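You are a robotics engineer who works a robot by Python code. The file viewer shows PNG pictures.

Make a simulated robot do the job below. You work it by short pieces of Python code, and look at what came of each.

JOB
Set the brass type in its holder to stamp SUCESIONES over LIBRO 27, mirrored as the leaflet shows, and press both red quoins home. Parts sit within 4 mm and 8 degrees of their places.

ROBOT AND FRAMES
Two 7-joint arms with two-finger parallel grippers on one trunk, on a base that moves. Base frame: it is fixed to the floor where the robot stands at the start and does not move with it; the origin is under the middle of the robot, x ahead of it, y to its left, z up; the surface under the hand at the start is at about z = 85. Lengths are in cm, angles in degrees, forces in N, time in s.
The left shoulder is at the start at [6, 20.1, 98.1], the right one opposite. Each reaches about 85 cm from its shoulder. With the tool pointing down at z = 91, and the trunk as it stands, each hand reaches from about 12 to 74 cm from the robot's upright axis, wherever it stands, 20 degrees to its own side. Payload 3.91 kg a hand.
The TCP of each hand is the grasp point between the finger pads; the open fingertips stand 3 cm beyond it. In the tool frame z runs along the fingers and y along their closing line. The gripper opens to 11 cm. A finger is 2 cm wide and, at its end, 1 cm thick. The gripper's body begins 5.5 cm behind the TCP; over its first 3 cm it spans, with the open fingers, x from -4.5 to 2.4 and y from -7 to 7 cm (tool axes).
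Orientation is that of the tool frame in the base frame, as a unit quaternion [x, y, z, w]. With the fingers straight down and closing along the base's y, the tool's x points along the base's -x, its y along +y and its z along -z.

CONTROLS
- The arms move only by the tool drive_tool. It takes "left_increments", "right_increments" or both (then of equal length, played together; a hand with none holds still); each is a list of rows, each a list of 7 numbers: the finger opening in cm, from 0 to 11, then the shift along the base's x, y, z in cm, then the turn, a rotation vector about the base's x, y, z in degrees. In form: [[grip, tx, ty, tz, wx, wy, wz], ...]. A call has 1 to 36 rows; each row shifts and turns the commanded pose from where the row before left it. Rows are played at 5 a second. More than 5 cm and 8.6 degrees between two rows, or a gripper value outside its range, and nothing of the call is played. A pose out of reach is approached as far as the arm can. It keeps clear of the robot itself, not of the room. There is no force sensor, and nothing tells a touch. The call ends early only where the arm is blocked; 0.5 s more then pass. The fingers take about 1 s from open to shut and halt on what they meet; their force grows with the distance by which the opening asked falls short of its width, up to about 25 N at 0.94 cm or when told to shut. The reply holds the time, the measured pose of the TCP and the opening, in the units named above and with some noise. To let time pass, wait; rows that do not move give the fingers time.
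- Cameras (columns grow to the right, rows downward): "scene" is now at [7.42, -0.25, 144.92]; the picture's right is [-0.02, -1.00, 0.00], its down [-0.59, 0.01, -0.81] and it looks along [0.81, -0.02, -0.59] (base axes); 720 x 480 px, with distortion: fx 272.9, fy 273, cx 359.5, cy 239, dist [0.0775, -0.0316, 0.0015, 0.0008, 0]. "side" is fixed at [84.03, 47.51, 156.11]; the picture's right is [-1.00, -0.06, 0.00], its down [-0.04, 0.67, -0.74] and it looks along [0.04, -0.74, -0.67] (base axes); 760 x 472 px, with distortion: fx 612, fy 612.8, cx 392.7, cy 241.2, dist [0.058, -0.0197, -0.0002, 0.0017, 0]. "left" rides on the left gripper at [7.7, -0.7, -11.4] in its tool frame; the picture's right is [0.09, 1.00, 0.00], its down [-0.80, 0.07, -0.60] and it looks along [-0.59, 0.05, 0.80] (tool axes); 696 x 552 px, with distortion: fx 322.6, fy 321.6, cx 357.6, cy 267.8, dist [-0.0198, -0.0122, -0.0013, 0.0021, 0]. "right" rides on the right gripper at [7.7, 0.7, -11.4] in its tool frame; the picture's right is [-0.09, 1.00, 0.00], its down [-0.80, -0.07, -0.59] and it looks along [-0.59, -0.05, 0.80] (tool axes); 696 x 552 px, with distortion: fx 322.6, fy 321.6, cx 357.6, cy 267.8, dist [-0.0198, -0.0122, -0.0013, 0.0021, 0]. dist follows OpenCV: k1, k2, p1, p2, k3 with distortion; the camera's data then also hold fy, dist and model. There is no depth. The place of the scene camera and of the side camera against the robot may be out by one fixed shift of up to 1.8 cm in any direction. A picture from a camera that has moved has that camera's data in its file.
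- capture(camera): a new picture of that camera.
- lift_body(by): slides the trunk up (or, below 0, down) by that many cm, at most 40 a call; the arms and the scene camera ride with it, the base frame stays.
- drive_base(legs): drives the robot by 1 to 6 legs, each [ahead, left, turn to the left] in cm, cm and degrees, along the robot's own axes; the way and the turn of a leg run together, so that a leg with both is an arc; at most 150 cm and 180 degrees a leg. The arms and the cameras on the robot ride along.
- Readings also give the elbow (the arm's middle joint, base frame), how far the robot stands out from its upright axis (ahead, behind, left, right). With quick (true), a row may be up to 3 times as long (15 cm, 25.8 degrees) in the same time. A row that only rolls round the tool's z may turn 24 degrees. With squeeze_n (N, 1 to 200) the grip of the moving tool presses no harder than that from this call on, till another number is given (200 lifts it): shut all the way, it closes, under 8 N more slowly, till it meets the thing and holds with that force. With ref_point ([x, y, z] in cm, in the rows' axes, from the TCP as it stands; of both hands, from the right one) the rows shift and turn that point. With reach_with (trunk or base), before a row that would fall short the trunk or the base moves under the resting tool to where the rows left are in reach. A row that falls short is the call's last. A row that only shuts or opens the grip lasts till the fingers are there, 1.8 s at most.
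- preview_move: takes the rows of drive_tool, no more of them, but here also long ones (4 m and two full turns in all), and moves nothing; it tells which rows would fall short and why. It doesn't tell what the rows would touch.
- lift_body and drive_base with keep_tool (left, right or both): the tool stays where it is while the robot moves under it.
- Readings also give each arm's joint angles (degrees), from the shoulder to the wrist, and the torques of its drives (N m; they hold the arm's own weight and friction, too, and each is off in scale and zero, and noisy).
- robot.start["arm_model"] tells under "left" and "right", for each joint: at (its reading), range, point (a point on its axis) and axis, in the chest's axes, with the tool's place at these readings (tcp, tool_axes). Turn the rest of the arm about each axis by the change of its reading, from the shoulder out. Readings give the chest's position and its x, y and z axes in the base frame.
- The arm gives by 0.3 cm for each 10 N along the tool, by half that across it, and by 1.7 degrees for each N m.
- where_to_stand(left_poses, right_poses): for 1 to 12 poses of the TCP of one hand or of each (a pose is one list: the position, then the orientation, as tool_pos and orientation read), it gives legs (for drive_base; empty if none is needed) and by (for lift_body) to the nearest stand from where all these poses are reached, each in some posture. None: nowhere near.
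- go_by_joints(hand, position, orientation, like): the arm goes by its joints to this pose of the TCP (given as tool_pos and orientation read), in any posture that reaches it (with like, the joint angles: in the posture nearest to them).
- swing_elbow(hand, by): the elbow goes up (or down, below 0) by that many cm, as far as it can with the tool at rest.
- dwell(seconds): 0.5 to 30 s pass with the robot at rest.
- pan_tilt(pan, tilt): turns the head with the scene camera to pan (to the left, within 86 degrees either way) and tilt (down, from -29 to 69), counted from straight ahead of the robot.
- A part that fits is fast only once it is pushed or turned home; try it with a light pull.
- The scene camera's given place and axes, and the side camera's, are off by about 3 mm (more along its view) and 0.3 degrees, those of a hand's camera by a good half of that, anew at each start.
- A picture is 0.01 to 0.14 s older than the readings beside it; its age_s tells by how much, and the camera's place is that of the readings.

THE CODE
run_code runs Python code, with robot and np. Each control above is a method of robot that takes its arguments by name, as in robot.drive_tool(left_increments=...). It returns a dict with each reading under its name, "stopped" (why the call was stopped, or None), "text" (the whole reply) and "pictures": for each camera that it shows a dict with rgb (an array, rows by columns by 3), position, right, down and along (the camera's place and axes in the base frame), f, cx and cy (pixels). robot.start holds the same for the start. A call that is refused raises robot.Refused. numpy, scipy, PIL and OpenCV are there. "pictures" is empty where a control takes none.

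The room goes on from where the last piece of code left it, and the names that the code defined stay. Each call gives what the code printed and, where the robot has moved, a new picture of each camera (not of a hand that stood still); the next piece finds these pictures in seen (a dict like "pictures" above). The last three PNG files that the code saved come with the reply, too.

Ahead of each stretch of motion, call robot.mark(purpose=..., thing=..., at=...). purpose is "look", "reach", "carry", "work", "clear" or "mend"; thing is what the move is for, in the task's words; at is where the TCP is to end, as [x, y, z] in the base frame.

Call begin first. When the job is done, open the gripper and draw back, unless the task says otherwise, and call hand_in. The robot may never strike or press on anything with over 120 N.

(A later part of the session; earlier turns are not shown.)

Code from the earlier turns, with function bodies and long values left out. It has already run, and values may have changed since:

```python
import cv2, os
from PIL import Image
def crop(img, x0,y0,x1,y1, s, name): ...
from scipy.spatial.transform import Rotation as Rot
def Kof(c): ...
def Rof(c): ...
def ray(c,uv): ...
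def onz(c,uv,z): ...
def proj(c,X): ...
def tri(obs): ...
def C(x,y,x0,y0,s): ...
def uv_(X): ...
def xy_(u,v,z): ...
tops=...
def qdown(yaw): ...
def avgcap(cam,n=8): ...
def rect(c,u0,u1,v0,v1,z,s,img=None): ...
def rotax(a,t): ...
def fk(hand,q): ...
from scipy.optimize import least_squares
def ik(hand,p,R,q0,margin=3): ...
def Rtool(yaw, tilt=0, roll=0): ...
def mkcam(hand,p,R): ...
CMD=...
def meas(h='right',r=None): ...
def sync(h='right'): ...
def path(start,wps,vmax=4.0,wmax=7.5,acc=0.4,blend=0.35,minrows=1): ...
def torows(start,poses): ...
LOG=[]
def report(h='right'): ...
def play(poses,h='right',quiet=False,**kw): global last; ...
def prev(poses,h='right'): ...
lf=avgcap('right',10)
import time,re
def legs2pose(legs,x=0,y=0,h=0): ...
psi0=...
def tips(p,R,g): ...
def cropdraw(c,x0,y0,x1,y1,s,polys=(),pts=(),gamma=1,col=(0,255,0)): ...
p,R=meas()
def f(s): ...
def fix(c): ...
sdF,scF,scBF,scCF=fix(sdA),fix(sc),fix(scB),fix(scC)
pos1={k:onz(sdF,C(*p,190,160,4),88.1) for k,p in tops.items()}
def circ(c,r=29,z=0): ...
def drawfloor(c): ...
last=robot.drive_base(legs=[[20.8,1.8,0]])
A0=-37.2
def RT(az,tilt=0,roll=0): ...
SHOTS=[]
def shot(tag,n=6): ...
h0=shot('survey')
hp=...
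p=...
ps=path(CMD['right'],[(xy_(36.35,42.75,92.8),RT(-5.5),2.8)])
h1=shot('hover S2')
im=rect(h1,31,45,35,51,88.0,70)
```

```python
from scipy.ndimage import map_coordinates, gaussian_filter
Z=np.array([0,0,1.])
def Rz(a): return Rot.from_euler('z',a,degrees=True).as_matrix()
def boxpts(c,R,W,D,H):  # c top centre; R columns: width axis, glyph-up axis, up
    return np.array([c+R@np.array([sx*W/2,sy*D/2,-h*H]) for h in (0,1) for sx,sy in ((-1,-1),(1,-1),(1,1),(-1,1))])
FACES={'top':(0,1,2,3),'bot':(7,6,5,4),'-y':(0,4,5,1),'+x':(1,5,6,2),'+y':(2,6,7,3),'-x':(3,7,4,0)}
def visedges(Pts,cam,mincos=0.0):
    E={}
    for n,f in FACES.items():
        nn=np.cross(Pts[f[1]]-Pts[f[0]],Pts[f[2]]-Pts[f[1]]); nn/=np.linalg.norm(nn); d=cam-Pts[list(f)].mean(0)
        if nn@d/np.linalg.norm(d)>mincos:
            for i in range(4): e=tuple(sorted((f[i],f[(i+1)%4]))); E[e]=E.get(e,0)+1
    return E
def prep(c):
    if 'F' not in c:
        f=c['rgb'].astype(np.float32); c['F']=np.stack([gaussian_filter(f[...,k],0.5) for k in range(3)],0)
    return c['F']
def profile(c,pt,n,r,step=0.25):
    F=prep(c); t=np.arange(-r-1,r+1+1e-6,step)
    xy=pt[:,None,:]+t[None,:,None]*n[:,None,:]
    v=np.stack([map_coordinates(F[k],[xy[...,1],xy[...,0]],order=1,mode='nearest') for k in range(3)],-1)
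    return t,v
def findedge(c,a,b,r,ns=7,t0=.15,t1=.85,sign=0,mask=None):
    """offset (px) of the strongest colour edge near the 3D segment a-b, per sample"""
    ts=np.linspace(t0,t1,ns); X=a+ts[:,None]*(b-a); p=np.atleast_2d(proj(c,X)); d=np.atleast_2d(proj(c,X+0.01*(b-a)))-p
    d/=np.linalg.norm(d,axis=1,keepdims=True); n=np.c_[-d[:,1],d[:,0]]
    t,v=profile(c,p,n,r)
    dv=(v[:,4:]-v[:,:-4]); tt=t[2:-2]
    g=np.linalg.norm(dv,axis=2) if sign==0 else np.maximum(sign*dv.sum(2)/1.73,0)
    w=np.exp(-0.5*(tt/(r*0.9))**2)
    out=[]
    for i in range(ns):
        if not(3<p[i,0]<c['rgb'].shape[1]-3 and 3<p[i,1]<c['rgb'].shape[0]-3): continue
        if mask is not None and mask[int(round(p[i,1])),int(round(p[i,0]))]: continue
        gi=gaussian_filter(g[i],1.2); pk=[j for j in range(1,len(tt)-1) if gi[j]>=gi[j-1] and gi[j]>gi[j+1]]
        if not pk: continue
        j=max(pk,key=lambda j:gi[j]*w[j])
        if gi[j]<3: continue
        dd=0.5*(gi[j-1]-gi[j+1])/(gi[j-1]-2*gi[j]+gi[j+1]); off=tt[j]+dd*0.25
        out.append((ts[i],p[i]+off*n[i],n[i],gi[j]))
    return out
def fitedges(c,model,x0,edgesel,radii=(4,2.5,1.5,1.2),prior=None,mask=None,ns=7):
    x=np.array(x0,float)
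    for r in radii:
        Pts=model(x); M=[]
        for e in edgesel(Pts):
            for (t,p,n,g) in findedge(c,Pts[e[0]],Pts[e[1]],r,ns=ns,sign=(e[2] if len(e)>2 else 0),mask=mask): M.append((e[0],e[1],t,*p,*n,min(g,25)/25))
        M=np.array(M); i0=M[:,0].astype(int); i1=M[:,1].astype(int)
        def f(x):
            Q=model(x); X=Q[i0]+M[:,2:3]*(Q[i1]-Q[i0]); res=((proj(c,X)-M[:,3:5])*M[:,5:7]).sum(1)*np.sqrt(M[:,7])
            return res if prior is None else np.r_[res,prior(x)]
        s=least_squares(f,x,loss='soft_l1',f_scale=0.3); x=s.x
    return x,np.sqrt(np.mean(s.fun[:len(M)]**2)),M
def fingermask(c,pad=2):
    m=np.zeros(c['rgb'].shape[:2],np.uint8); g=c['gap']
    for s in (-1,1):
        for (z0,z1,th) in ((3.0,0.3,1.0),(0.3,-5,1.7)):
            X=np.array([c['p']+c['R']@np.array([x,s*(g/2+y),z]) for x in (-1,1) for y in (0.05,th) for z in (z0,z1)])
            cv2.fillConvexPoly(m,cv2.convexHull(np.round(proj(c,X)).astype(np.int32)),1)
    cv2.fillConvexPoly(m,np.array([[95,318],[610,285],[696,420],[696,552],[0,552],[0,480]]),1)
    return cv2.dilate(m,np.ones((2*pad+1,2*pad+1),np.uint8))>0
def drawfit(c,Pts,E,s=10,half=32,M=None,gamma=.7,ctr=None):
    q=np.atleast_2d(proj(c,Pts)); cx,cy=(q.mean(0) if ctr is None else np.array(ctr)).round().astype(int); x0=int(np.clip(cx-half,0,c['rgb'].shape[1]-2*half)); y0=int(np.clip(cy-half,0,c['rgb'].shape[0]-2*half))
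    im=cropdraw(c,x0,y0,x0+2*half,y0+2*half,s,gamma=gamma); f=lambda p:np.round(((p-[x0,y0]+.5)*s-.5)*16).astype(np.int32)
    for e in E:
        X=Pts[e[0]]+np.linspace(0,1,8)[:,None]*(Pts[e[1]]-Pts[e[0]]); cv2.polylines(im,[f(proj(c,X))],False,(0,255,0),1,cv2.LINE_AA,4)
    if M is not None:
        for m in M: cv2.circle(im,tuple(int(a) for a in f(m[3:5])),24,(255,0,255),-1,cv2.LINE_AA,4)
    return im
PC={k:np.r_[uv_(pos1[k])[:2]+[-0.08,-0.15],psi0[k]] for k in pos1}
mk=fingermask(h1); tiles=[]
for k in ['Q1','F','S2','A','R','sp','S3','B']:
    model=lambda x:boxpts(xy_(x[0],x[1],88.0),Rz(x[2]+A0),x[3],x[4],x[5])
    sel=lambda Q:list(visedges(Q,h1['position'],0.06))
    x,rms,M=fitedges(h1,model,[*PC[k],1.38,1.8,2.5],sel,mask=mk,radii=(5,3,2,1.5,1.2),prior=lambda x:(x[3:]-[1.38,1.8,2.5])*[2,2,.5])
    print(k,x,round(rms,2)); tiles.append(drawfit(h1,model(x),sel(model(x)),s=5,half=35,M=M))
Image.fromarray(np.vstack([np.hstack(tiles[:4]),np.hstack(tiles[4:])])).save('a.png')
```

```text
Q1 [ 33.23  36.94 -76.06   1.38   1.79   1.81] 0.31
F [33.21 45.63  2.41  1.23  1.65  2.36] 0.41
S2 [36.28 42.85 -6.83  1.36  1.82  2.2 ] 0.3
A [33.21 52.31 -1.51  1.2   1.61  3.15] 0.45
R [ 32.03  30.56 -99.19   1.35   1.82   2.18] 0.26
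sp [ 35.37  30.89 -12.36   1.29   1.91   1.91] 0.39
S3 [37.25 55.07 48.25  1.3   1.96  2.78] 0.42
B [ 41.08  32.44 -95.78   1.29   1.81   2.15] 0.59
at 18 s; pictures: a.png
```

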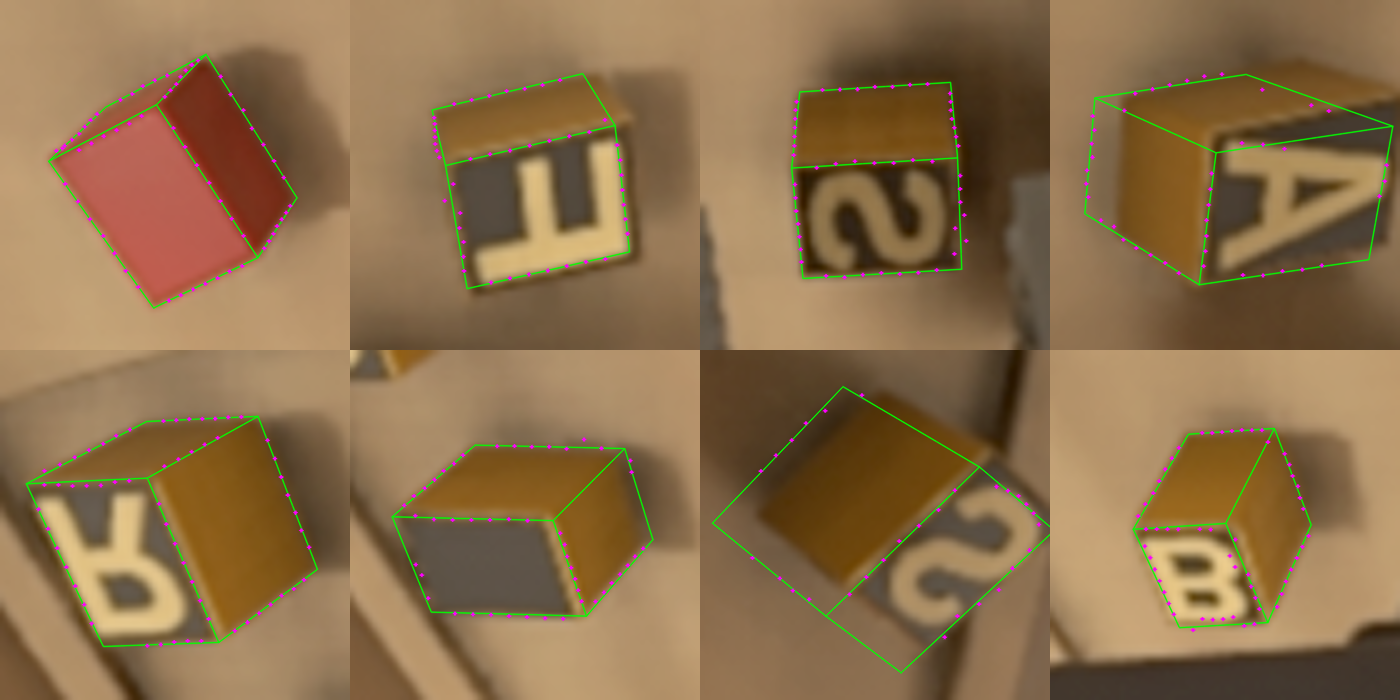

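```python
LUM=np.array([.4,.45,.15]); BRS=np.array([-.3,0,1.])*1.3; RED=np.array([-.55,1.,0])*1.2
def findedge(c,a,b,r,ns=7,t0=.15,t1=.85,wv=None,inside=None,mask=None,gmin=2):
    ts=np.linspace(t0,t1,ns); X=a+ts[:,None]*(b-a); p=np.atleast_2d(proj(c,X)); d=np.atleast_2d(proj(c,X+0.01*(b-a)))-p
    d/=np.linalg.norm(d,axis=1,keepdims=True); n=np.c_[-d[:,1],d[:,0]]
    if inside is not None and ((p.mean(0)-proj(c,inside))@n.mean(0))<0: n=-n
    t,v=profile(c,p,n,r)
    dv=(v[:,4:]-v[:,:-4]); tt=t[2:-2]
    g=np.linalg.norm(dv,axis=2) if wv is None else np.maximum(dv@wv,0)
    w=np.exp(-0.5*(tt/(r*0.8))**2); out=[]
    for i in range(ns):
        if not(3<p[i,0]<c['rgb'].shape[1]-3 and 3<p[i,1]<c['rgb'].shape[0]-3): continue
        if mask is not None and mask[int(round(p[i,1])),int(round(p[i,0]))]: continue
        gi=gaussian_filter(g[i],1.2); pk=[j for j in range(1,len(tt)-1) if gi[j]>=gi[j-1] and gi[j]>gi[j+1]]
        if not pk: continue
        j=max(pk,key=lambda j:gi[j]*w[j])
        if gi[j]<gmin: continue
        dd=0.5*(gi[j-1]-gi[j+1])/(gi[j-1]-2*gi[j]+gi[j+1]); off=tt[j]+dd*0.25
        out.append((ts[i],p[i]+off*n[i],n[i],gi[j]))
    return out
def fitedges(c,model,x0,edgesel,radii=(4,2.5,1.5,1.2),prior=None,mask=None,ns=7):
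    x=np.array(x0,float)
    for r in radii:
        Pts=model(x); M=[]
        for e in edgesel(Pts):
            kw=dict(ns=ns); kw.update(e[2])
            for (t,p,n,g) in findedge(c,Pts[e[0]],Pts[e[1]],r,mask=mask,**kw): M.append((e[0],e[1],t,*p,*n,min(g,15)/15))
        M=np.array(M); i0=M[:,0].astype(int); i1=M[:,1].astype(int)
        def f(x):
            Q=model(x); X=Q[i0]+M[:,2:3]*(Q[i1]-Q[i0]); res=((proj(c,X)-M[:,3:5])*M[:,5:7]).sum(1)*np.sqrt(M[:,7])
            return res if prior is None else np.r_[res,prior(x)]
        s=least_squares(f,x,loss='soft_l1',f_scale=0.3); x=s.x
    return x,np.sqrt(np.mean(s.fun[:len(M)]**2)),M
def pieceedges(Q,cam,red=False):
    out=[]
    for e,cnt in visedges(Q,cam,0.03).items():
        top=e[1]<4
        if red:
            if cnt==1: out.append((*e,dict(wv=RED,inside=Q.mean(0))))
            else: out.append((*e,dict()))
        elif top: out.append((*e,dict(wv=LUM if cnt==1 else np.array([1.,0,-.8]),inside=Q[:4].mean(0))))
        elif cnt==1: out.append((*e,dict(wv=BRS,inside=Q.mean(0))))
    return out
tiles=[]
for k in ['Q1','F','S2','A','R','sp','S3','B']:
    model=lambda x:boxpts(xy_(x[0],x[1],88.0),Rz(x[2]+A0),x[3],x[4],x[5])
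    sel=lambda Q:pieceedges(Q,h1['position'],k[0]=='Q')
    x,rms,M=fitedges(h1,model,[*PC[k],1.38,1.8,2.2],sel,mask=mk,radii=(5,3,2,1.5,1.2),prior=lambda x:(x[3:]-[1.38,1.8,2.2])*[2,2,.5])
    print(k,x,round(rms,2)); tiles.append(drawfit(h1,model(x),sel(model(x)),s=5,half=35,M=M))
Image.fromarray(np.vstack([np.hstack(tiles[:4]),np.hstack(tiles[4:])])).save('a.png')
T=tips(h1['p'],h1['R'],h1['gap'])
Image.fromarray(cropdraw(h1,290,180,430,270,10,[T[:4],T[4:]],gamma=.6)).save('b.png')
print(h1['R'].T@(h1['position']-h1['p']), h0['R'].T@(h0['position']-h0['p']))
print(h1['R'].T@Rof(h1)); print(last['right_orientation'])
```

```text
Q1 [ 33.23  36.94 -75.85   1.38   1.78   1.81] 0.33
F [33.27 45.71  2.67  1.37  1.78  2.32] 0.37
S2 [36.27 42.8  -6.7   1.37  1.72  2.17] 0.21
A [33.07 51.98  1.13  1.3   1.8   2.28] 0.11
R [ 32.06  30.72 -98.24   1.04   1.79   2.18] 0.24
sp [ 35.38  30.84 -14.21   1.34   1.76   1.84] 0.26
S3 [37.38 54.97 47.82  1.34  1.8   2.25] 0.33
B [ 41.14  32.59 -98.57   1.02   1.83   2.16] 0.32
[  7.77   0.84 -11.45] [  7.62   0.71 -11.5 ]
[[-0.09 -0.8  -0.59]
 [ 1.   -0.07 -0.05]
 [ 0.   -0.6   0.8 ]]
[0.365, 0.931, 0.0, -0.001]
at 18 s; pictures: a.png, b.png
```

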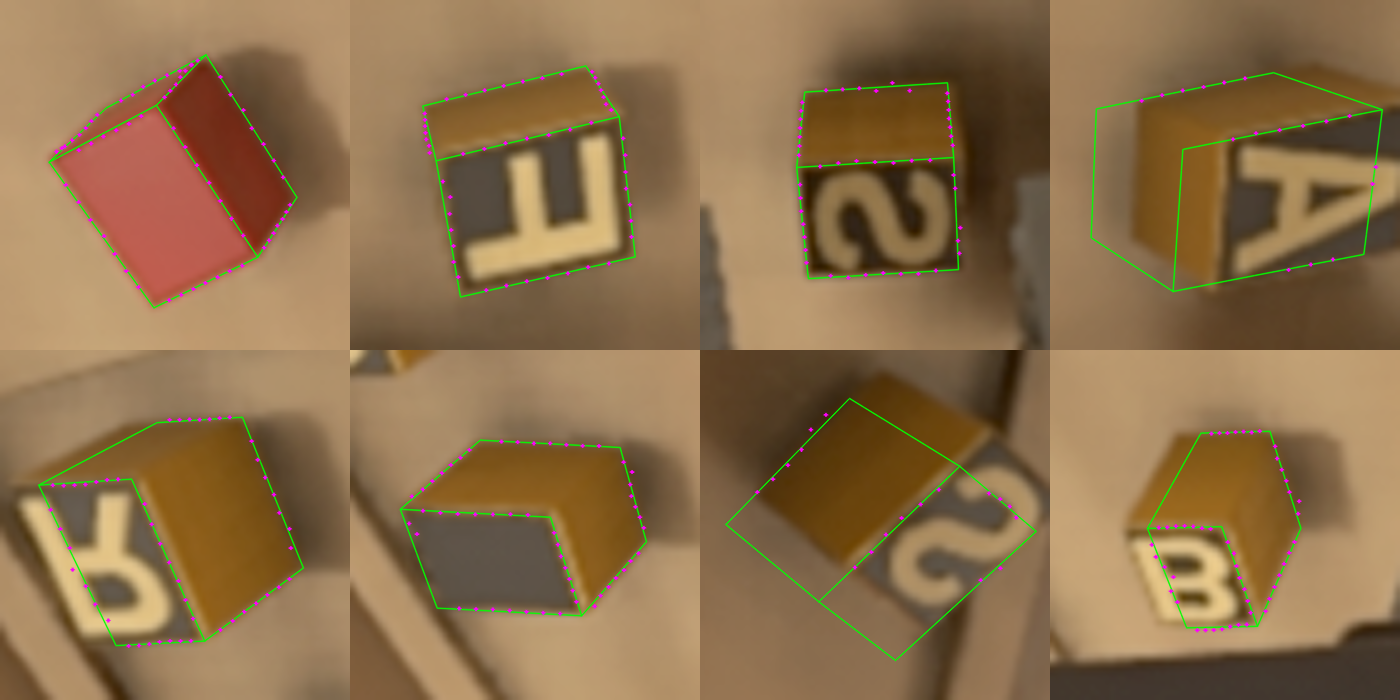

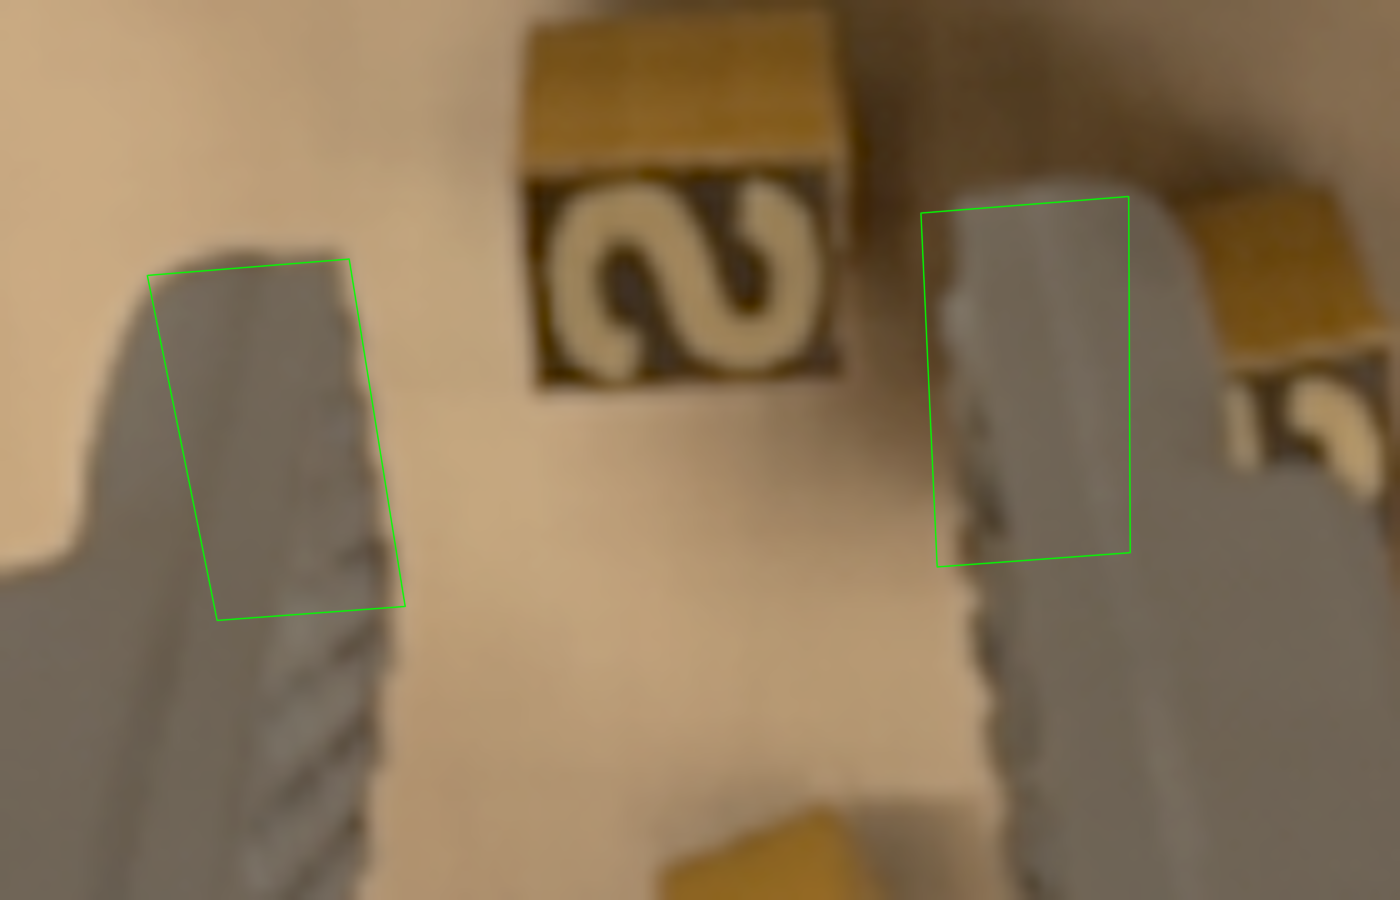

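```python
np.set_printoptions(precision=3, suppress=True, linewidth=160)
r0=robot.start['pictures']['right']; Rs=Rot.from_quat(robot.start['right_orientation']).as_matrix()
lf['p'],lf['R']=p,R
Rcs=[Rs.T@Rof(r0), h0['R'].T@Rof(h0), h1['R'].T@Rof(h1), R.T@Rof(lf)]
Rc0=Rot.from_matrix(Rcs).mean().as_matrix()
for a in Rcs: print(np.degrees(Rot.from_matrix(a@Rc0.T).as_rotvec()))
print(Rc0)
print(Rs.T@(r0['position']-robot.start['right_tool_pos']), R.T@(lf['position']-p))
def toolcam(c,T):
    d={k:c[k] for k in ('f','fy','cx','cy','dist','rgb')}; d.update(position=np.array(T,float),right=Rc0[:,0],down=Rc0[:,1],along=Rc0[:,2]); return d
def rectx(c,T,x,y0,y1,z0,z1,s):
    ys=y0+(np.arange(int(round((y1-y0)*s)))+.5)/s; zs=z1-(np.arange(int(round((z1-z0)*s)))+.5)/s
    yy,zz=np.meshgrid(ys,zs); X=np.stack([np.full_like(yy,x),yy,zz],-1)
    q=proj(toolcam(c,T),X.reshape(-1,3)).reshape(*yy.shape,2).astype(np.float32)
    im=cv2.remap(c['rgb'],q[...,0],q[...,1],cv2.INTER_CUBIC); return (255*(im/255.)**.6).astype(np.uint8)
T0=np.array([7.7,0.8,-11.45]); rows=[]
for sgn in (-1,1):
    row=[]
    for c,g in ((lf,11.04),(r0,11.04),(h0,9.03),(h1,2.79)):
        yc=sgn*g/2; y0=yc-(2.3 if sgn<0 else 1.0); s=100
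        im=rectx(c,T0,1.0,y0,y0+3.3,-1.5,3.7,s).copy()
        for y in (yc,yc+sgn): cv2.line(im,(int((y-y0)*s),0),(int((y-y0)*s),520),(0,255,0),1)
        cv2.line(im,(0,70),(330,70),(0,255,0),1); row.append(im)
    rows.append(np.hstack(row))
Image.fromarray(np.vstack(rows)).save('a.png')
```

```text
[-0.176  0.031  0.004]
[0.026 0.085 0.032]
[ 0.042 -0.137 -0.088]
[0.108 0.021 0.052]
[[-0.088 -0.801 -0.593]
 [ 0.996 -0.071 -0.053]
 [ 0.001 -0.595  0.804]]
Traceback (most recent call last):
  File "code25", line 9, in <module>
    print(Rs.T@(r0['position']-robot.start['right_tool_pos']), R.T@(lf['position']-p))
                                                                    ~~~~~~~~~~~~~~^~
ValueError: operands could not be broadcast together with shapes (3,) (2,)
at 18 s; pictures: none, as the robot has not moved
```

```python
lf['p'],lf['R']=meas('right',LOG[0][2])
print(Rs.T@(r0['position']-robot.start['right_tool_pos']), lf['R'].T@(lf['position']-lf['p']))
def toolcam(c,T):
    d={k:c[k] for k in ('f','fy','cx','cy','dist','rgb')}; d.update(position=np.array(T,float),right=Rc0[:,0],down=Rc0[:,1],along=Rc0[:,2]); return d
def rectx(c,T,x,y0,y1,z0,z1,s):
    ys=y0+(np.arange(int(round((y1-y0)*s)))+.5)/s; zs=z1-(np.arange(int(round((z1-z0)*s)))+.5)/s
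    yy,zz=np.meshgrid(ys,zs); X=np.stack([np.full_like(yy,x),yy,zz],-1)
    q=proj(toolcam(c,T),X.reshape(-1,3)).reshape(*yy.shape,2).astype(np.float32)
    im=cv2.remap(c['rgb'],q[...,0],q[...,1],cv2.INTER_CUBIC); return (255*(im/255.)**.6).astype(np.uint8)
def fingerview(T0,lst):
  rows=[]
  for sgn in (-1,1):
    row=[]
    for c,g in lst:
        yc=sgn*g/2; y0=yc-(2.3 if sgn<0 else 1.0); s=100
        im=rectx(c,T0,1.0,y0,y0+3.3,-1.5,3.7,s).copy()
        for y in (yc,yc+sgn): cv2.line(im,(int((y-y0)*s),0),(int((y-y0)*s),520),(0,255,0),1)
        cv2.line(im,(0,70),(330,70),(0,255,0),1); row.append(im)
    rows.append(np.hstack(row))
  Image.fromarray(np.vstack(rows)).save('a.png')
fingerview(np.array([7.7,0.8,-11.45]),((lf,11.04),(r0,11.04),(h0,9.03),(h1,2.79)))
```

```text
[  7.52    0.437 -11.461] [  7.637   0.686 -11.481]
at 18 s; pictures: a.png
```

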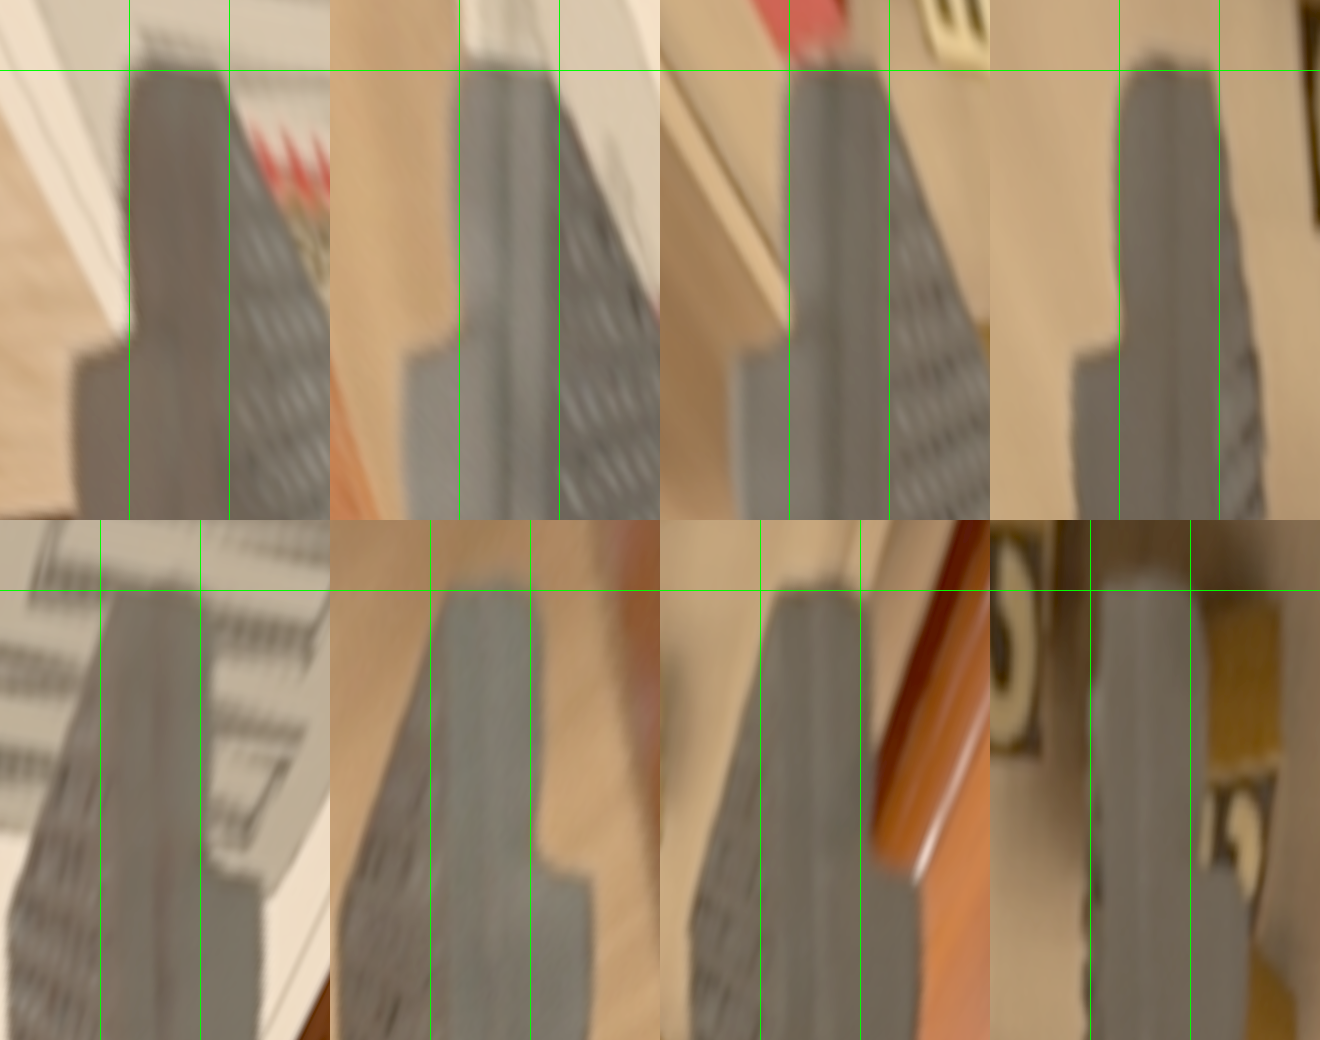

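```python
CT=np.array([7.70,0.755,-11.5])
def camtool(c):
    Rt=Rof(c)@Rc0.T; return np.array(c['position'])-Rt@CT, Rt
for c in SHOTS: c['p_read'],c['R_read']=c['p'],c['R']; c['p'],c['R']=camtool(c)
def shot(tag,n=6):
    c=avgcap('right',n); c['tag']=tag; c['p_read'],c['R_read']=meas(); c['p'],c['R']=camtool(c); c['gap']=last['right_finger_gap']; c['cmd']=[x if np.isscalar(x) else x.copy() for x in CMD['right']]; c['t']=last['t']; del c['rgbf']
    SHOTS.append(c)
    print(tag,'tool(cam) uv',uv_(c['p']),'cam-read',uv_(c['p'])-uv_(c['p_read']),'cam-cmd',uv_(c['p'])-uv_(c['cmd'][0]),'rot-cmd',np.degrees(Rot.from_matrix(c['R']@c['cmd'][1].T).as_rotvec()))
    return c
PW,PD,PH=1.39,1.8,2.2; ZF=85.8
def hgt(k): return 1.8 if k in('Q1','Q2','sp') else 2.2
def score(c,Q,edges,mask):
    F=prep(c); tot=0
    ts=np.linspace(.12,.88,6)
    A=np.array([Q[e[0]] for e in edges]); B=np.array([Q[e[1]] for e in edges])
    X=A[:,None]+ts[None,:,None]*(B-A)[:,None]; p=proj(c,X.reshape(-1,3)).reshape(len(edges),6,2)
    d=p[:,-1]-p[:,0]; d/=np.linalg.norm(d,axis=1,keepdims=True)+1e-9; n=np.c_[-d[:,1],d[:,0]]
    ins=proj(c,np.array([e[2].get('inside',Q.mean(0)) for e in edges])); n*=np.sign(((p.mean(1)-ins)*n).sum(1))[:,None]
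    pp=np.stack([p+0.9*n[:,None],p-0.9*n[:,None]])
    v=np.stack([map_coordinates(F[k],[pp[...,1],pp[...,0]],order=1,mode='nearest') for k in range(3)],-1); dv=v[0]-v[1]
    g=np.array([np.linalg.norm(dv[i],axis=1)*.5 if e[2].get('wv') is None else dv[i]@e[2]['wv'] for i,e in enumerate(edges)])
    ok=~mask[np.clip(p[...,1].round().astype(int),0,551),np.clip(p[...,0].round().astype(int),0,695)]
    return (np.clip(g,-12,16)*ok).sum()
def fitpiece(c,k,x0=None,zf=None,rng=0.36,free=False,show=True):
    zf=ZF if zf is None else zf; H=hgt(k); x0=np.array(PC[k] if x0 is None else x0,float); mk=fingermask(c)
    model=lambda x:boxpts(xy_(x[0],x[1],zf+H),Rz(x[2]+A0),*( (PW,PD,H) if len(x)==3 else x[3:]))
    sel=lambda Q:pieceedges(Q,c['position'],k[0]=='Q')
    g=np.arange(-rng,rng+1e-6,0.06); best=max(((score(c,Q,sel(Q),mk),tuple(x)) for x in (x0+[a,b,0] for a in g for b in g) for Q in [model(x)]))
    x1=np.array(best[1]); g=(-.04,0,.04); best=max(((score(c,Q,sel(Q),mk),tuple(x)) for x in (x1+[a,b,t] for a in g for b in g for t in (-9,-6,-3,0,3,6,9)) for Q in [model(x)]))
    x1=np.array(best[1])
    if free: x,rms,M=fitedges(c,model,np.r_[x1,PW,PD,H],sel,mask=mk,radii=(1.5,1.2,1.0),prior=lambda x:(x[3:]-[PW,PD,H])*[2,2,.5])
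    else: x,rms,M=fitedges(c,model,x1,sel,mask=mk,radii=(1.5,1.2,1.0))
    return x,rms,(drawfit(c,model(x),sel(model(x)),s=5,half=35,M=M) if show else None)
t0=time.time(); tiles=[]
for k in ['Q1','F','S2','A','R','sp','S3','B']:
    x,rms,im=fitpiece(h1,k,free=True); xb,rb,_=fitpiece(h0,k,show=False); print(k,x,round(rms,2),'survey',xb,round(rb,2)); tiles.append(im)
print(time.time()-t0)
Image.fromarray(np.vstack([np.hstack(tiles[:4]),np.hstack(tiles[4:])])).save('a.png')
def face(c,x,z,s=200):
    a=(np.arange(int(1.8*s))+.5)/s-.9; b=1.1-(np.arange(int(2.2*s))+.5)/s; aa,bb=np.meshgrid(a,b)
    X=xy_(x[0],x[1],z)+np.stack([aa,bb,0*aa],-1)@Rz(x[2]+A0).T
    q=proj(c,X.reshape(-1,3)).reshape(*aa.shape,2).astype(np.float32); return cv2.remap(c['rgb'],q[...,0],q[...,1],cv2.INTER_LANCZOS4)
def swidth(im,s=200):
    g=im.astype(float)@LUM; inner=g[int(.28*s):int(1.92*s),int(.23*s):int(1.57*s)]; th=(np.percentile(inner,92)+np.percentile(inner,8))/2
    m=(inner>th).astype(np.uint8); n,lab,st,_=cv2.connectedComponentsWithStats(m); m=lab==1+np.argmax(st[1:,4])
    ys=np.where(m.any(1))[0]; y0,y1=ys[0],ys[-1]; h=y1-y0
    def w(a,b): xs=np.where(m[int(y0+a*h):int(y0+b*h)].any(0))[0]; return round((xs[-1]-xs[0])/s,3)
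    return 'top',w(.1,.36),'bottom',w(.64,.9)
tiles=[]
for c,k in ((h1,'S2'),(h0,'S2'),(h1,'S3'),(h0,'S3'),(h0,'S1')):
    x,rms,_=fitpiece(c,k,show=False); im=face(c,x,88.0); print(k,x,swidth(im)); tiles.append(cv2.resize((255*(im/im.max())**.8).astype(np.uint8),None,fx=.75,fy=.75))
Image.fromarray(np.vstack([np.hstack(tiles),np.hstack([t[::-1,::-1] for t in tiles])])).save('b.png')
```

```text
Q1 [ 33.351  36.759 -75.848   1.41    1.826   1.852] 0.33 survey [ 33.244  36.608 -76.569] 0.37
F [33.272 45.705  2.683  1.37   1.787  2.323] 0.34 survey [33.279 45.556  0.574] 0.35
S2 [36.268 42.799 -6.702  1.371  1.719  2.174] 0.22 survey [36.265 42.639 -7.66 ] 0.29
A [33.085 52.369  2.267  1.367  1.761  2.248] 0.29 survey [33.096 52.184  2.951] 0.29
R [ 32.032  30.521 -98.534   1.438   1.794   2.195] 0.2 survey [ 32.008  30.45  -99.464] 0.3
sp [ 35.546  30.514 -14.104   1.37    1.806   1.889] 0.25 survey [ 35.466  30.433 -14.673] 0.22
S3 [37.075 55.245 47.514  1.349  1.798  2.182] 0.23 survey [37.097 55.064 48.984] 0.34
B [  41.131   32.386 -100.057    1.414    1.833    2.181] 0.29 survey [ 41.048  32.249 -99.204] 0.34
8.002689838409424
S2 [36.276 42.836 -7.123] ('top', np.float64(1.22), 'bottom', np.float64(1.255))
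S2 [36.265 42.639 -7.66 ] ('top', np.float64(1.05), 'bottom', np.float64(1.17))
S3 [37.087 55.258 47.486] ('top', np.float64(1.21), 'bottom', np.float64(1.1))
S3 [37.097 55.064 48.984] ('top', np.float64(1.18), 'bottom', np.float64(1.085))
S1 [ 40.877  46.597 -35.629] ('top', np.float64(1.07), 'bottom', np.float64(1.155))
at 18 s; pictures: a.png, b.png
```

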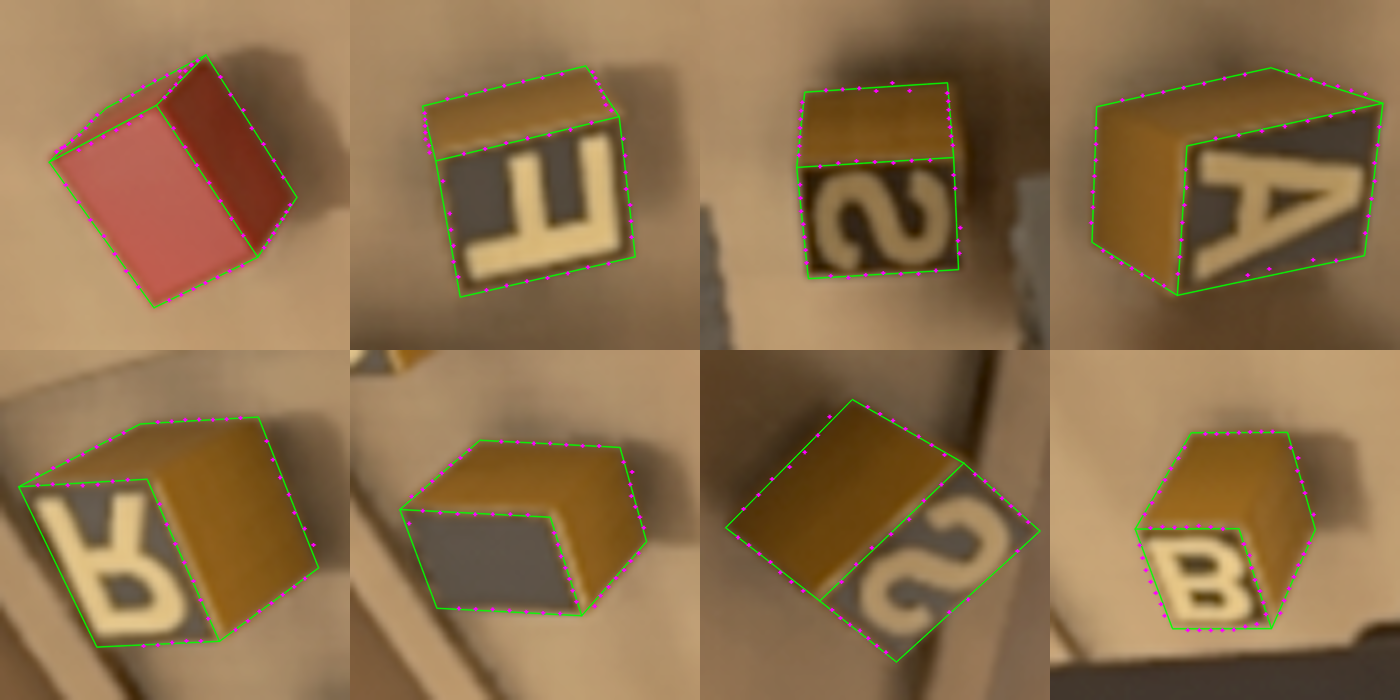

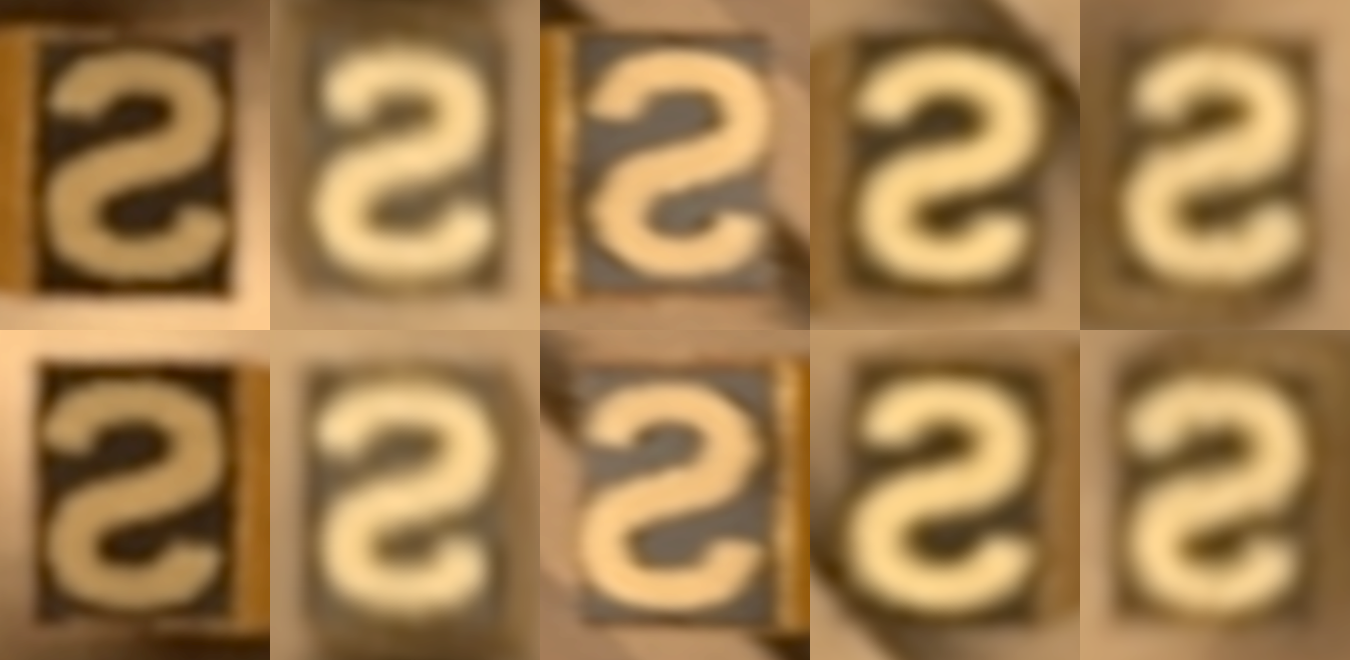

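```python
psi0['S3']=-132.5; PC['S3'][2]=-132.5
for k in hp:
    x,rms,_=fitpiece(h0,k,show=False); print(k,x,round(rms,2),x-PC[k]); PC[k]=x+[0,0.08,0]
def moveto_rel(c,p_des,R_des):
    """commanded pose that brings the tool, as seen in picture c, to the wanted pose"""
    dR=R_des@c['R'].T
    return c['cmd'][0]+(p_des-c['p']), dR@c['cmd'][1]
def grasp_pose(x,k,flip=False,xoff=0.4,tip=1.3,zf=None):
    zf=ZF if zf is None else zf
    R=RT(x[2]+(180 if flip else 0))
    return xy_(x[0],x[1],zf+tip+3.0)+R[:,0]*xoff, R
x,rms,_=fitpiece(h1,'S2',show=False); PC['S2']=x
pg,Rg=grasp_pose(x,'S2'); pc,Rc=moveto_rel(h1,pg,Rg)
print(x,uv_(pg),uv_(pc),uv_(CMD['right'][0]))
ps=path(CMD['right'],[(pc+[0,0,1.6],Rc,2.8),(pc,Rc,2.8)],vmax=1.2,acc=0.5)
play(ps+[(pc,Rc,0.0)],squeeze_n=12)
g1=shot('grasp S2')
crop(g1['rgb'],280,170,440,290,8,'a.png')
```

```text
R [ 32.008  30.45  -99.464] 0.3 [-0.186 -0.196 -4.464]
sp [ 35.466  30.433 -14.673] 0.22 [ 0.004 -0.706 -2.673]
Q1 [ 33.244  36.608 -76.569] 0.37 [-0.098 -0.374 -3.569]
F [33.279 45.556  0.574] 0.35 [-0.143  0.001 -1.426]
A [33.096 52.184  2.951] 0.29 [-0.254  0.129  0.951]
S3 [  37.097   55.064 -131.015] 0.34 [-0.145  0.099  1.485]
S2 [36.265 42.639 -7.66 ] 0.29 [-0.133 -0.098 -1.66 ]
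G [38.105 45.624  1.309] 0.29 [-0.137 -0.046 -0.691]
S1 [ 40.877  46.597 -35.629] 0.3 [-0.158  0.035  2.371]
C [ 42.48   42.316 -74.782] 0.31 [-0.093 -0.104 -6.782]
P [43.124 39.061  0.108] 0.34 [-0.046 -0.127 -1.892]
B [ 41.048  32.249 -99.204] 0.34 [-0.178 -0.243  0.796]
Q2 [47.063 32.536  9.104] 0.22 [ 0.204 -0.456  6.104]
E1 [ 47.427  36.258 -17.708] 0.35 [-0.103 -0.148  0.292]
2 [ 47.971  42.982 -47.122] 0.31 [-0.065 -0.056  0.878]
I2 [50.632 38.31  -1.63 ] 0.28 [-0.003 -0.171 -1.63 ]
7 [ 51.249  46.455 -81.894] 0.33 [ 0.076 -0.025  3.106]
D [47.646 52.527  2.295] 0.3 [0.    0.122 0.295]
N [ 51.743  52.976 -62.286] 0.45 [-0.14   0.517  0.714]
O1 [56.129 47.233 61.077] 0.35 [ 0.037 -0.038  6.077]
O2 [58.34  54.389 69.444] 0.35 [0.022 0.083 3.444]
L [ 55.551  36.148 156.286] 0.39 [-0.012 -0.113  6.286]
[36.276 42.836 -7.121] [35.879 42.886 90.1  ] [36.23  42.826 89.905] [36.35 42.75 92.8 ]
t 20.5 stopped None | pos [ 85.53 -16.22  90.11] uv [36.01 42.75 90.11] err [-0.221  0.073  0.205] rot err [-0.313  0.379 -0.373] gap 1.73 
  q [56.7, 33.9, -26.5, 82.7, 13.3, 46.9, -39.3] tq [-2.81, -14.5, -1.23, -4.66, 0.02, 0.04, 0.04] chest z 111.06
grasp S2 tool(cam) uv [36.022 42.842 90.15 ] cam-read [0.012 0.091 0.04 ] cam-cmd [-0.208  0.016  0.246] rot-cmd [-0.034  0.323 -0.307]
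at 21 s; pictures: scene, right, side, a.png
```

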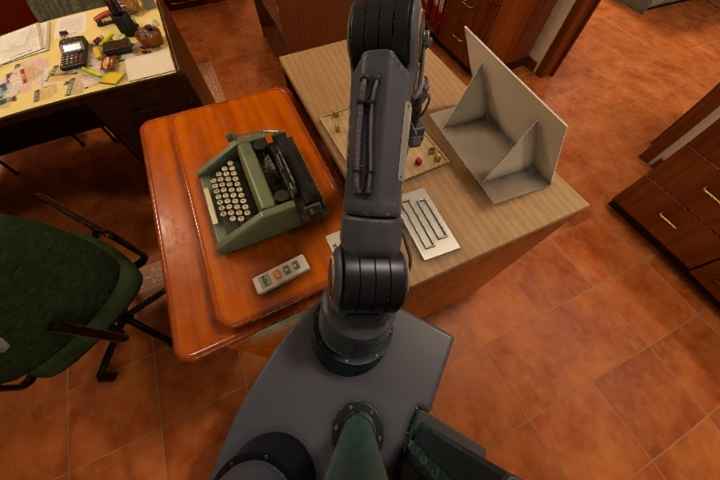

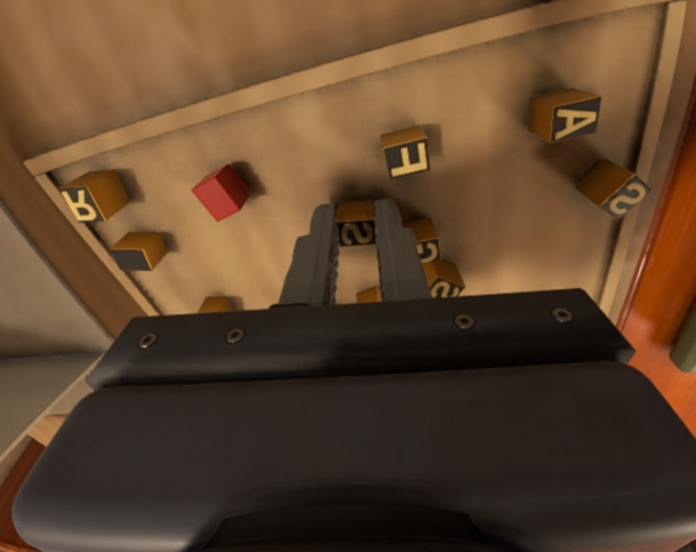

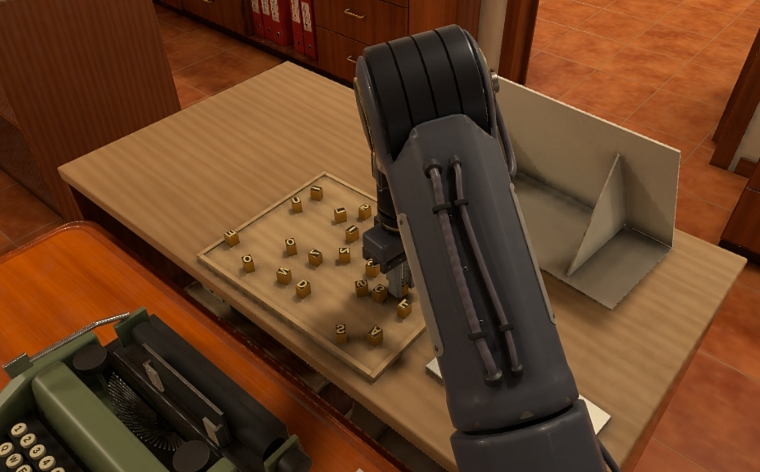

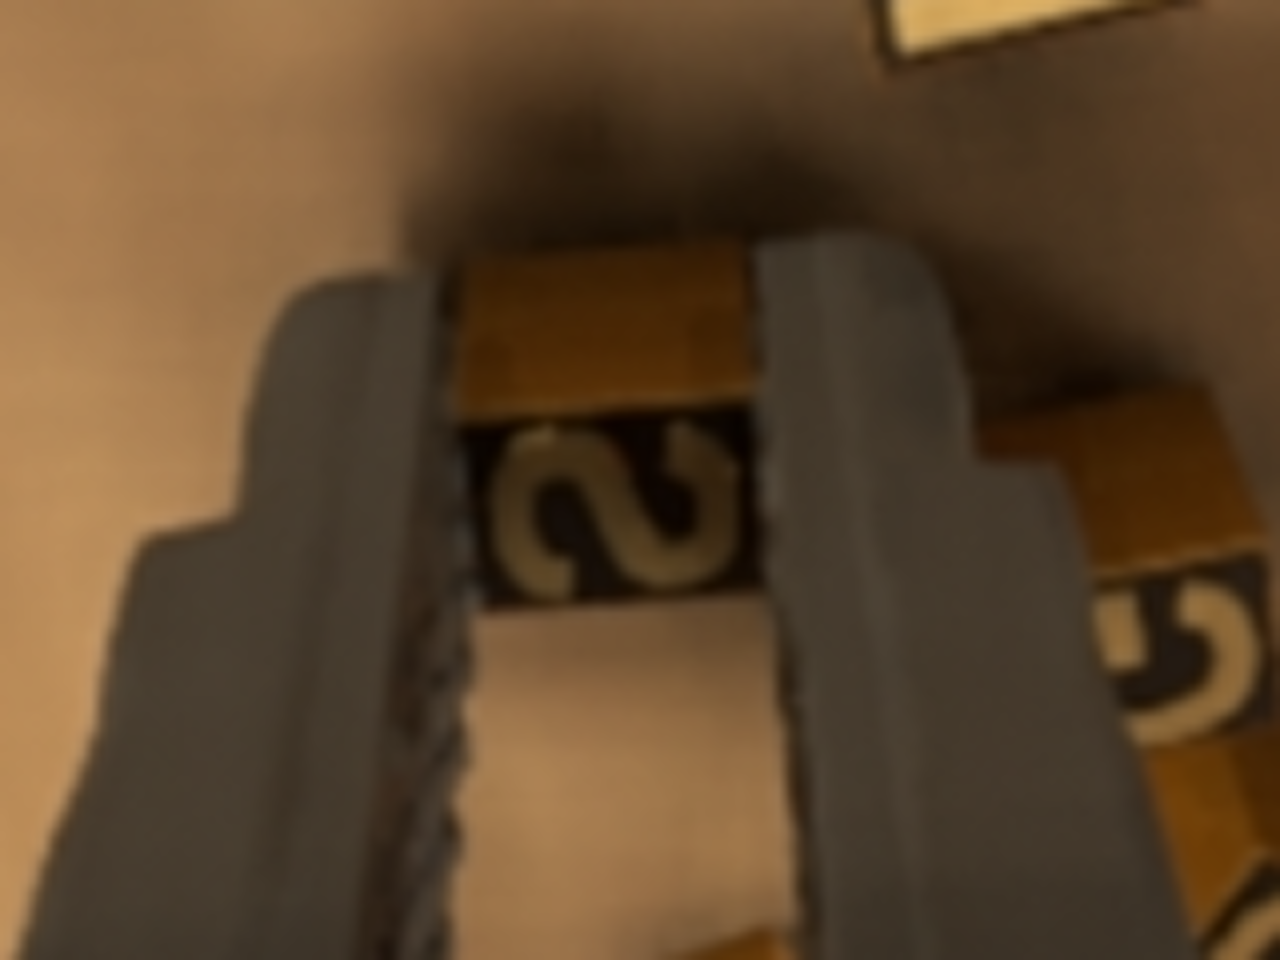

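```python
for k in ['Q1','F','A','R','sp','S3']:
    xa,ra,_=fitpiece(h1,k,show=False,rng=.24); xb,rb,_=fitpiece(g1,k,x0=xa,show=False,rng=.24); print(k,xa,xb,xb-xa)
RP=np.array([[-1,0,0],[0,1,0],[0,0,-1.]])  # piece axes in the tool frame for the usual grip
def heldpts(x,H,Rp=None):  # x: top centre in tool frame, pitch (deg about tool y)
    Rp=RP if Rp is None else Rp
    return boxpts(np.array(x[:3]),Rot.from_euler('y',x[3],degrees=True).as_matrix()@Rp,PW,PD,H)
def fitheld(c,k,z,x0=-0.4,pitch=0,show=True,rng=.4):
    tc=toolcam(c,CT); tc['F']=prep(c); H=hgt(k); mk=np.zeros((552,696),bool)
    def sel(Q):
        kw=dict(t0=.15,t1=.85,ns=9); top=Q[:4].mean(0); mid=Q.mean(0)
        if k[0]=='Q': return [(0,3,dict(kw)),(1,2,dict(kw,wv=RED,inside=mid)),(4,7,dict(kw,wv=RED,inside=mid))]
        return [(0,3,dict(kw,wv=np.array([1.,0,-.8]),inside=top)),(1,2,dict(kw,wv=LUM,inside=top)),(4,7,dict(kw,wv=np.array([-1.,0,1.6]),inside=mid))]
    model=lambda x:heldpts([x[0],0,z,pitch],H)
    best=max((score(tc,Q,sel(Q),mk),a) for a in x0+np.arange(-rng,rng+.01,.03) for Q in [model([a])])
    x,rms,M=fitedges(tc,model,[best[1]],sel,radii=(1.5,1.2))
    Q=model(x); res=((proj(tc,Q[M[:,0].astype(int)]+M[:,2:3]*(Q[M[:,1].astype(int)]-Q[M[:,0].astype(int)]))-M[:,3:5])*M[:,5:7]).sum(1)
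    print('held',k,'x',x.round(3),'z',round(z,2),'edge residuals px (near top, far top, bottom; + = model outside)',[round(float(res[M[:,0]==e].mean()),2) if (M[:,0]==e).any() else None for e in (0,1,4)])
    return np.array([x[0],0,z,pitch]),(drawfit(tc,Q,list(visedges(Q,CT,-.05)),s=8,half=36,M=M,gamma=.55) if show else None)
held,im=fitheld(g1,'S2',g1['p'][2]-88.0)
# holder model: local frame a along the rows (to the right), b toward the top of the text
def holderpts(x,G):
    # x: u,v,psi,z of the plate top ; G: dict of sizes
    o=xy_(x[0],x[1],x[3]); Rh=Rz(x[2]+A0); Pn=[]
    for sx,sy in ((-1,-1),(1,-1),(1,1),(-1,1)): Pn.append([sx*G['PL']/2,sy*G['PB']/2,0])
    for (Lr,b0) in ((G['L1'],G['b']),(G['L2'],-G['b'])):
        for (ex,z) in ((0,G['h']),(G['t'],G['h']),(0,0),(G['t'],0)):
            for sx,sy in ((-1,-1),(1,-1),(1,1),(-1,1)): Pn.append([sx*(Lr/2+ex),b0+sy*(G['w']/2+ex),z])
    return o+np.array(Pn)@Rh.T
G=dict(PL=21.5,PB=10.6,L1=15.7,L2=12.9,b=2.3,h=0.9,t=0.4,w=2.0)
cs=[C(80,282,410,310,5),C(331,61,410,310,5),C(1005,532,410,310,5)]
cs=[uv_(onz(sdF,p,86.0)) for p in cs]; print(cs)
HX=np.r_[((cs[0]+cs[2])/2)[:2]+[-0.08,-0.1],np.degrees(np.arctan2(*(cs[1]-cs[2])[[1,0]])),86.0]; print(HX)
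def ring(i): return [(i+j,i+(j+1)%4) for j in range(4)]
HE=ring(0)+ring(4)+ring(8)+ring(20)+ring(24)
HX0=HX+[0.08,0.1,0,0]
im2=drawfit(sdF,holderpts(HX0,G),HE,s=5,half=100)
Image.fromarray(im).save('a.png'); Image.fromarray(im2).save('b.png')
```

```text
Q1 [ 33.347  36.767 -75.82 ] [ 33.291  36.625 -76.145] [-0.056 -0.143 -0.325]
F [33.27  45.702  2.766] [33.217 45.656  2.063] [-0.053 -0.046 -0.703]
A [33.09  52.374  1.616] [33.05  52.382  2.04 ] [-0.04   0.008  0.425]
R [ 32.033  30.539 -99.162] [ 31.944  30.383 -99.894] [-0.089 -0.156 -0.731]
sp [ 35.538  30.539 -14.084] [ 35.474  30.374 -15.081] [-0.063 -0.165 -0.998]
S3 [  37.087   55.258 -132.514] [  37.087   55.288 -132.68 ] [ 0.     0.03  -0.166]
held S2 x [-0.266] z 2.15 edge residuals px (near top, far top, bottom; + = model outside) [0.17, 0.23, 0.1]
[array([25.178, 51.104, 86.   ]), array([24.445, 40.19 , 86.   ]), array([ 2.797, 41.834, 86.   ])]
[13.908 46.369 -4.344 86.   ]
at 21 s; pictures: a.png, b.png
```

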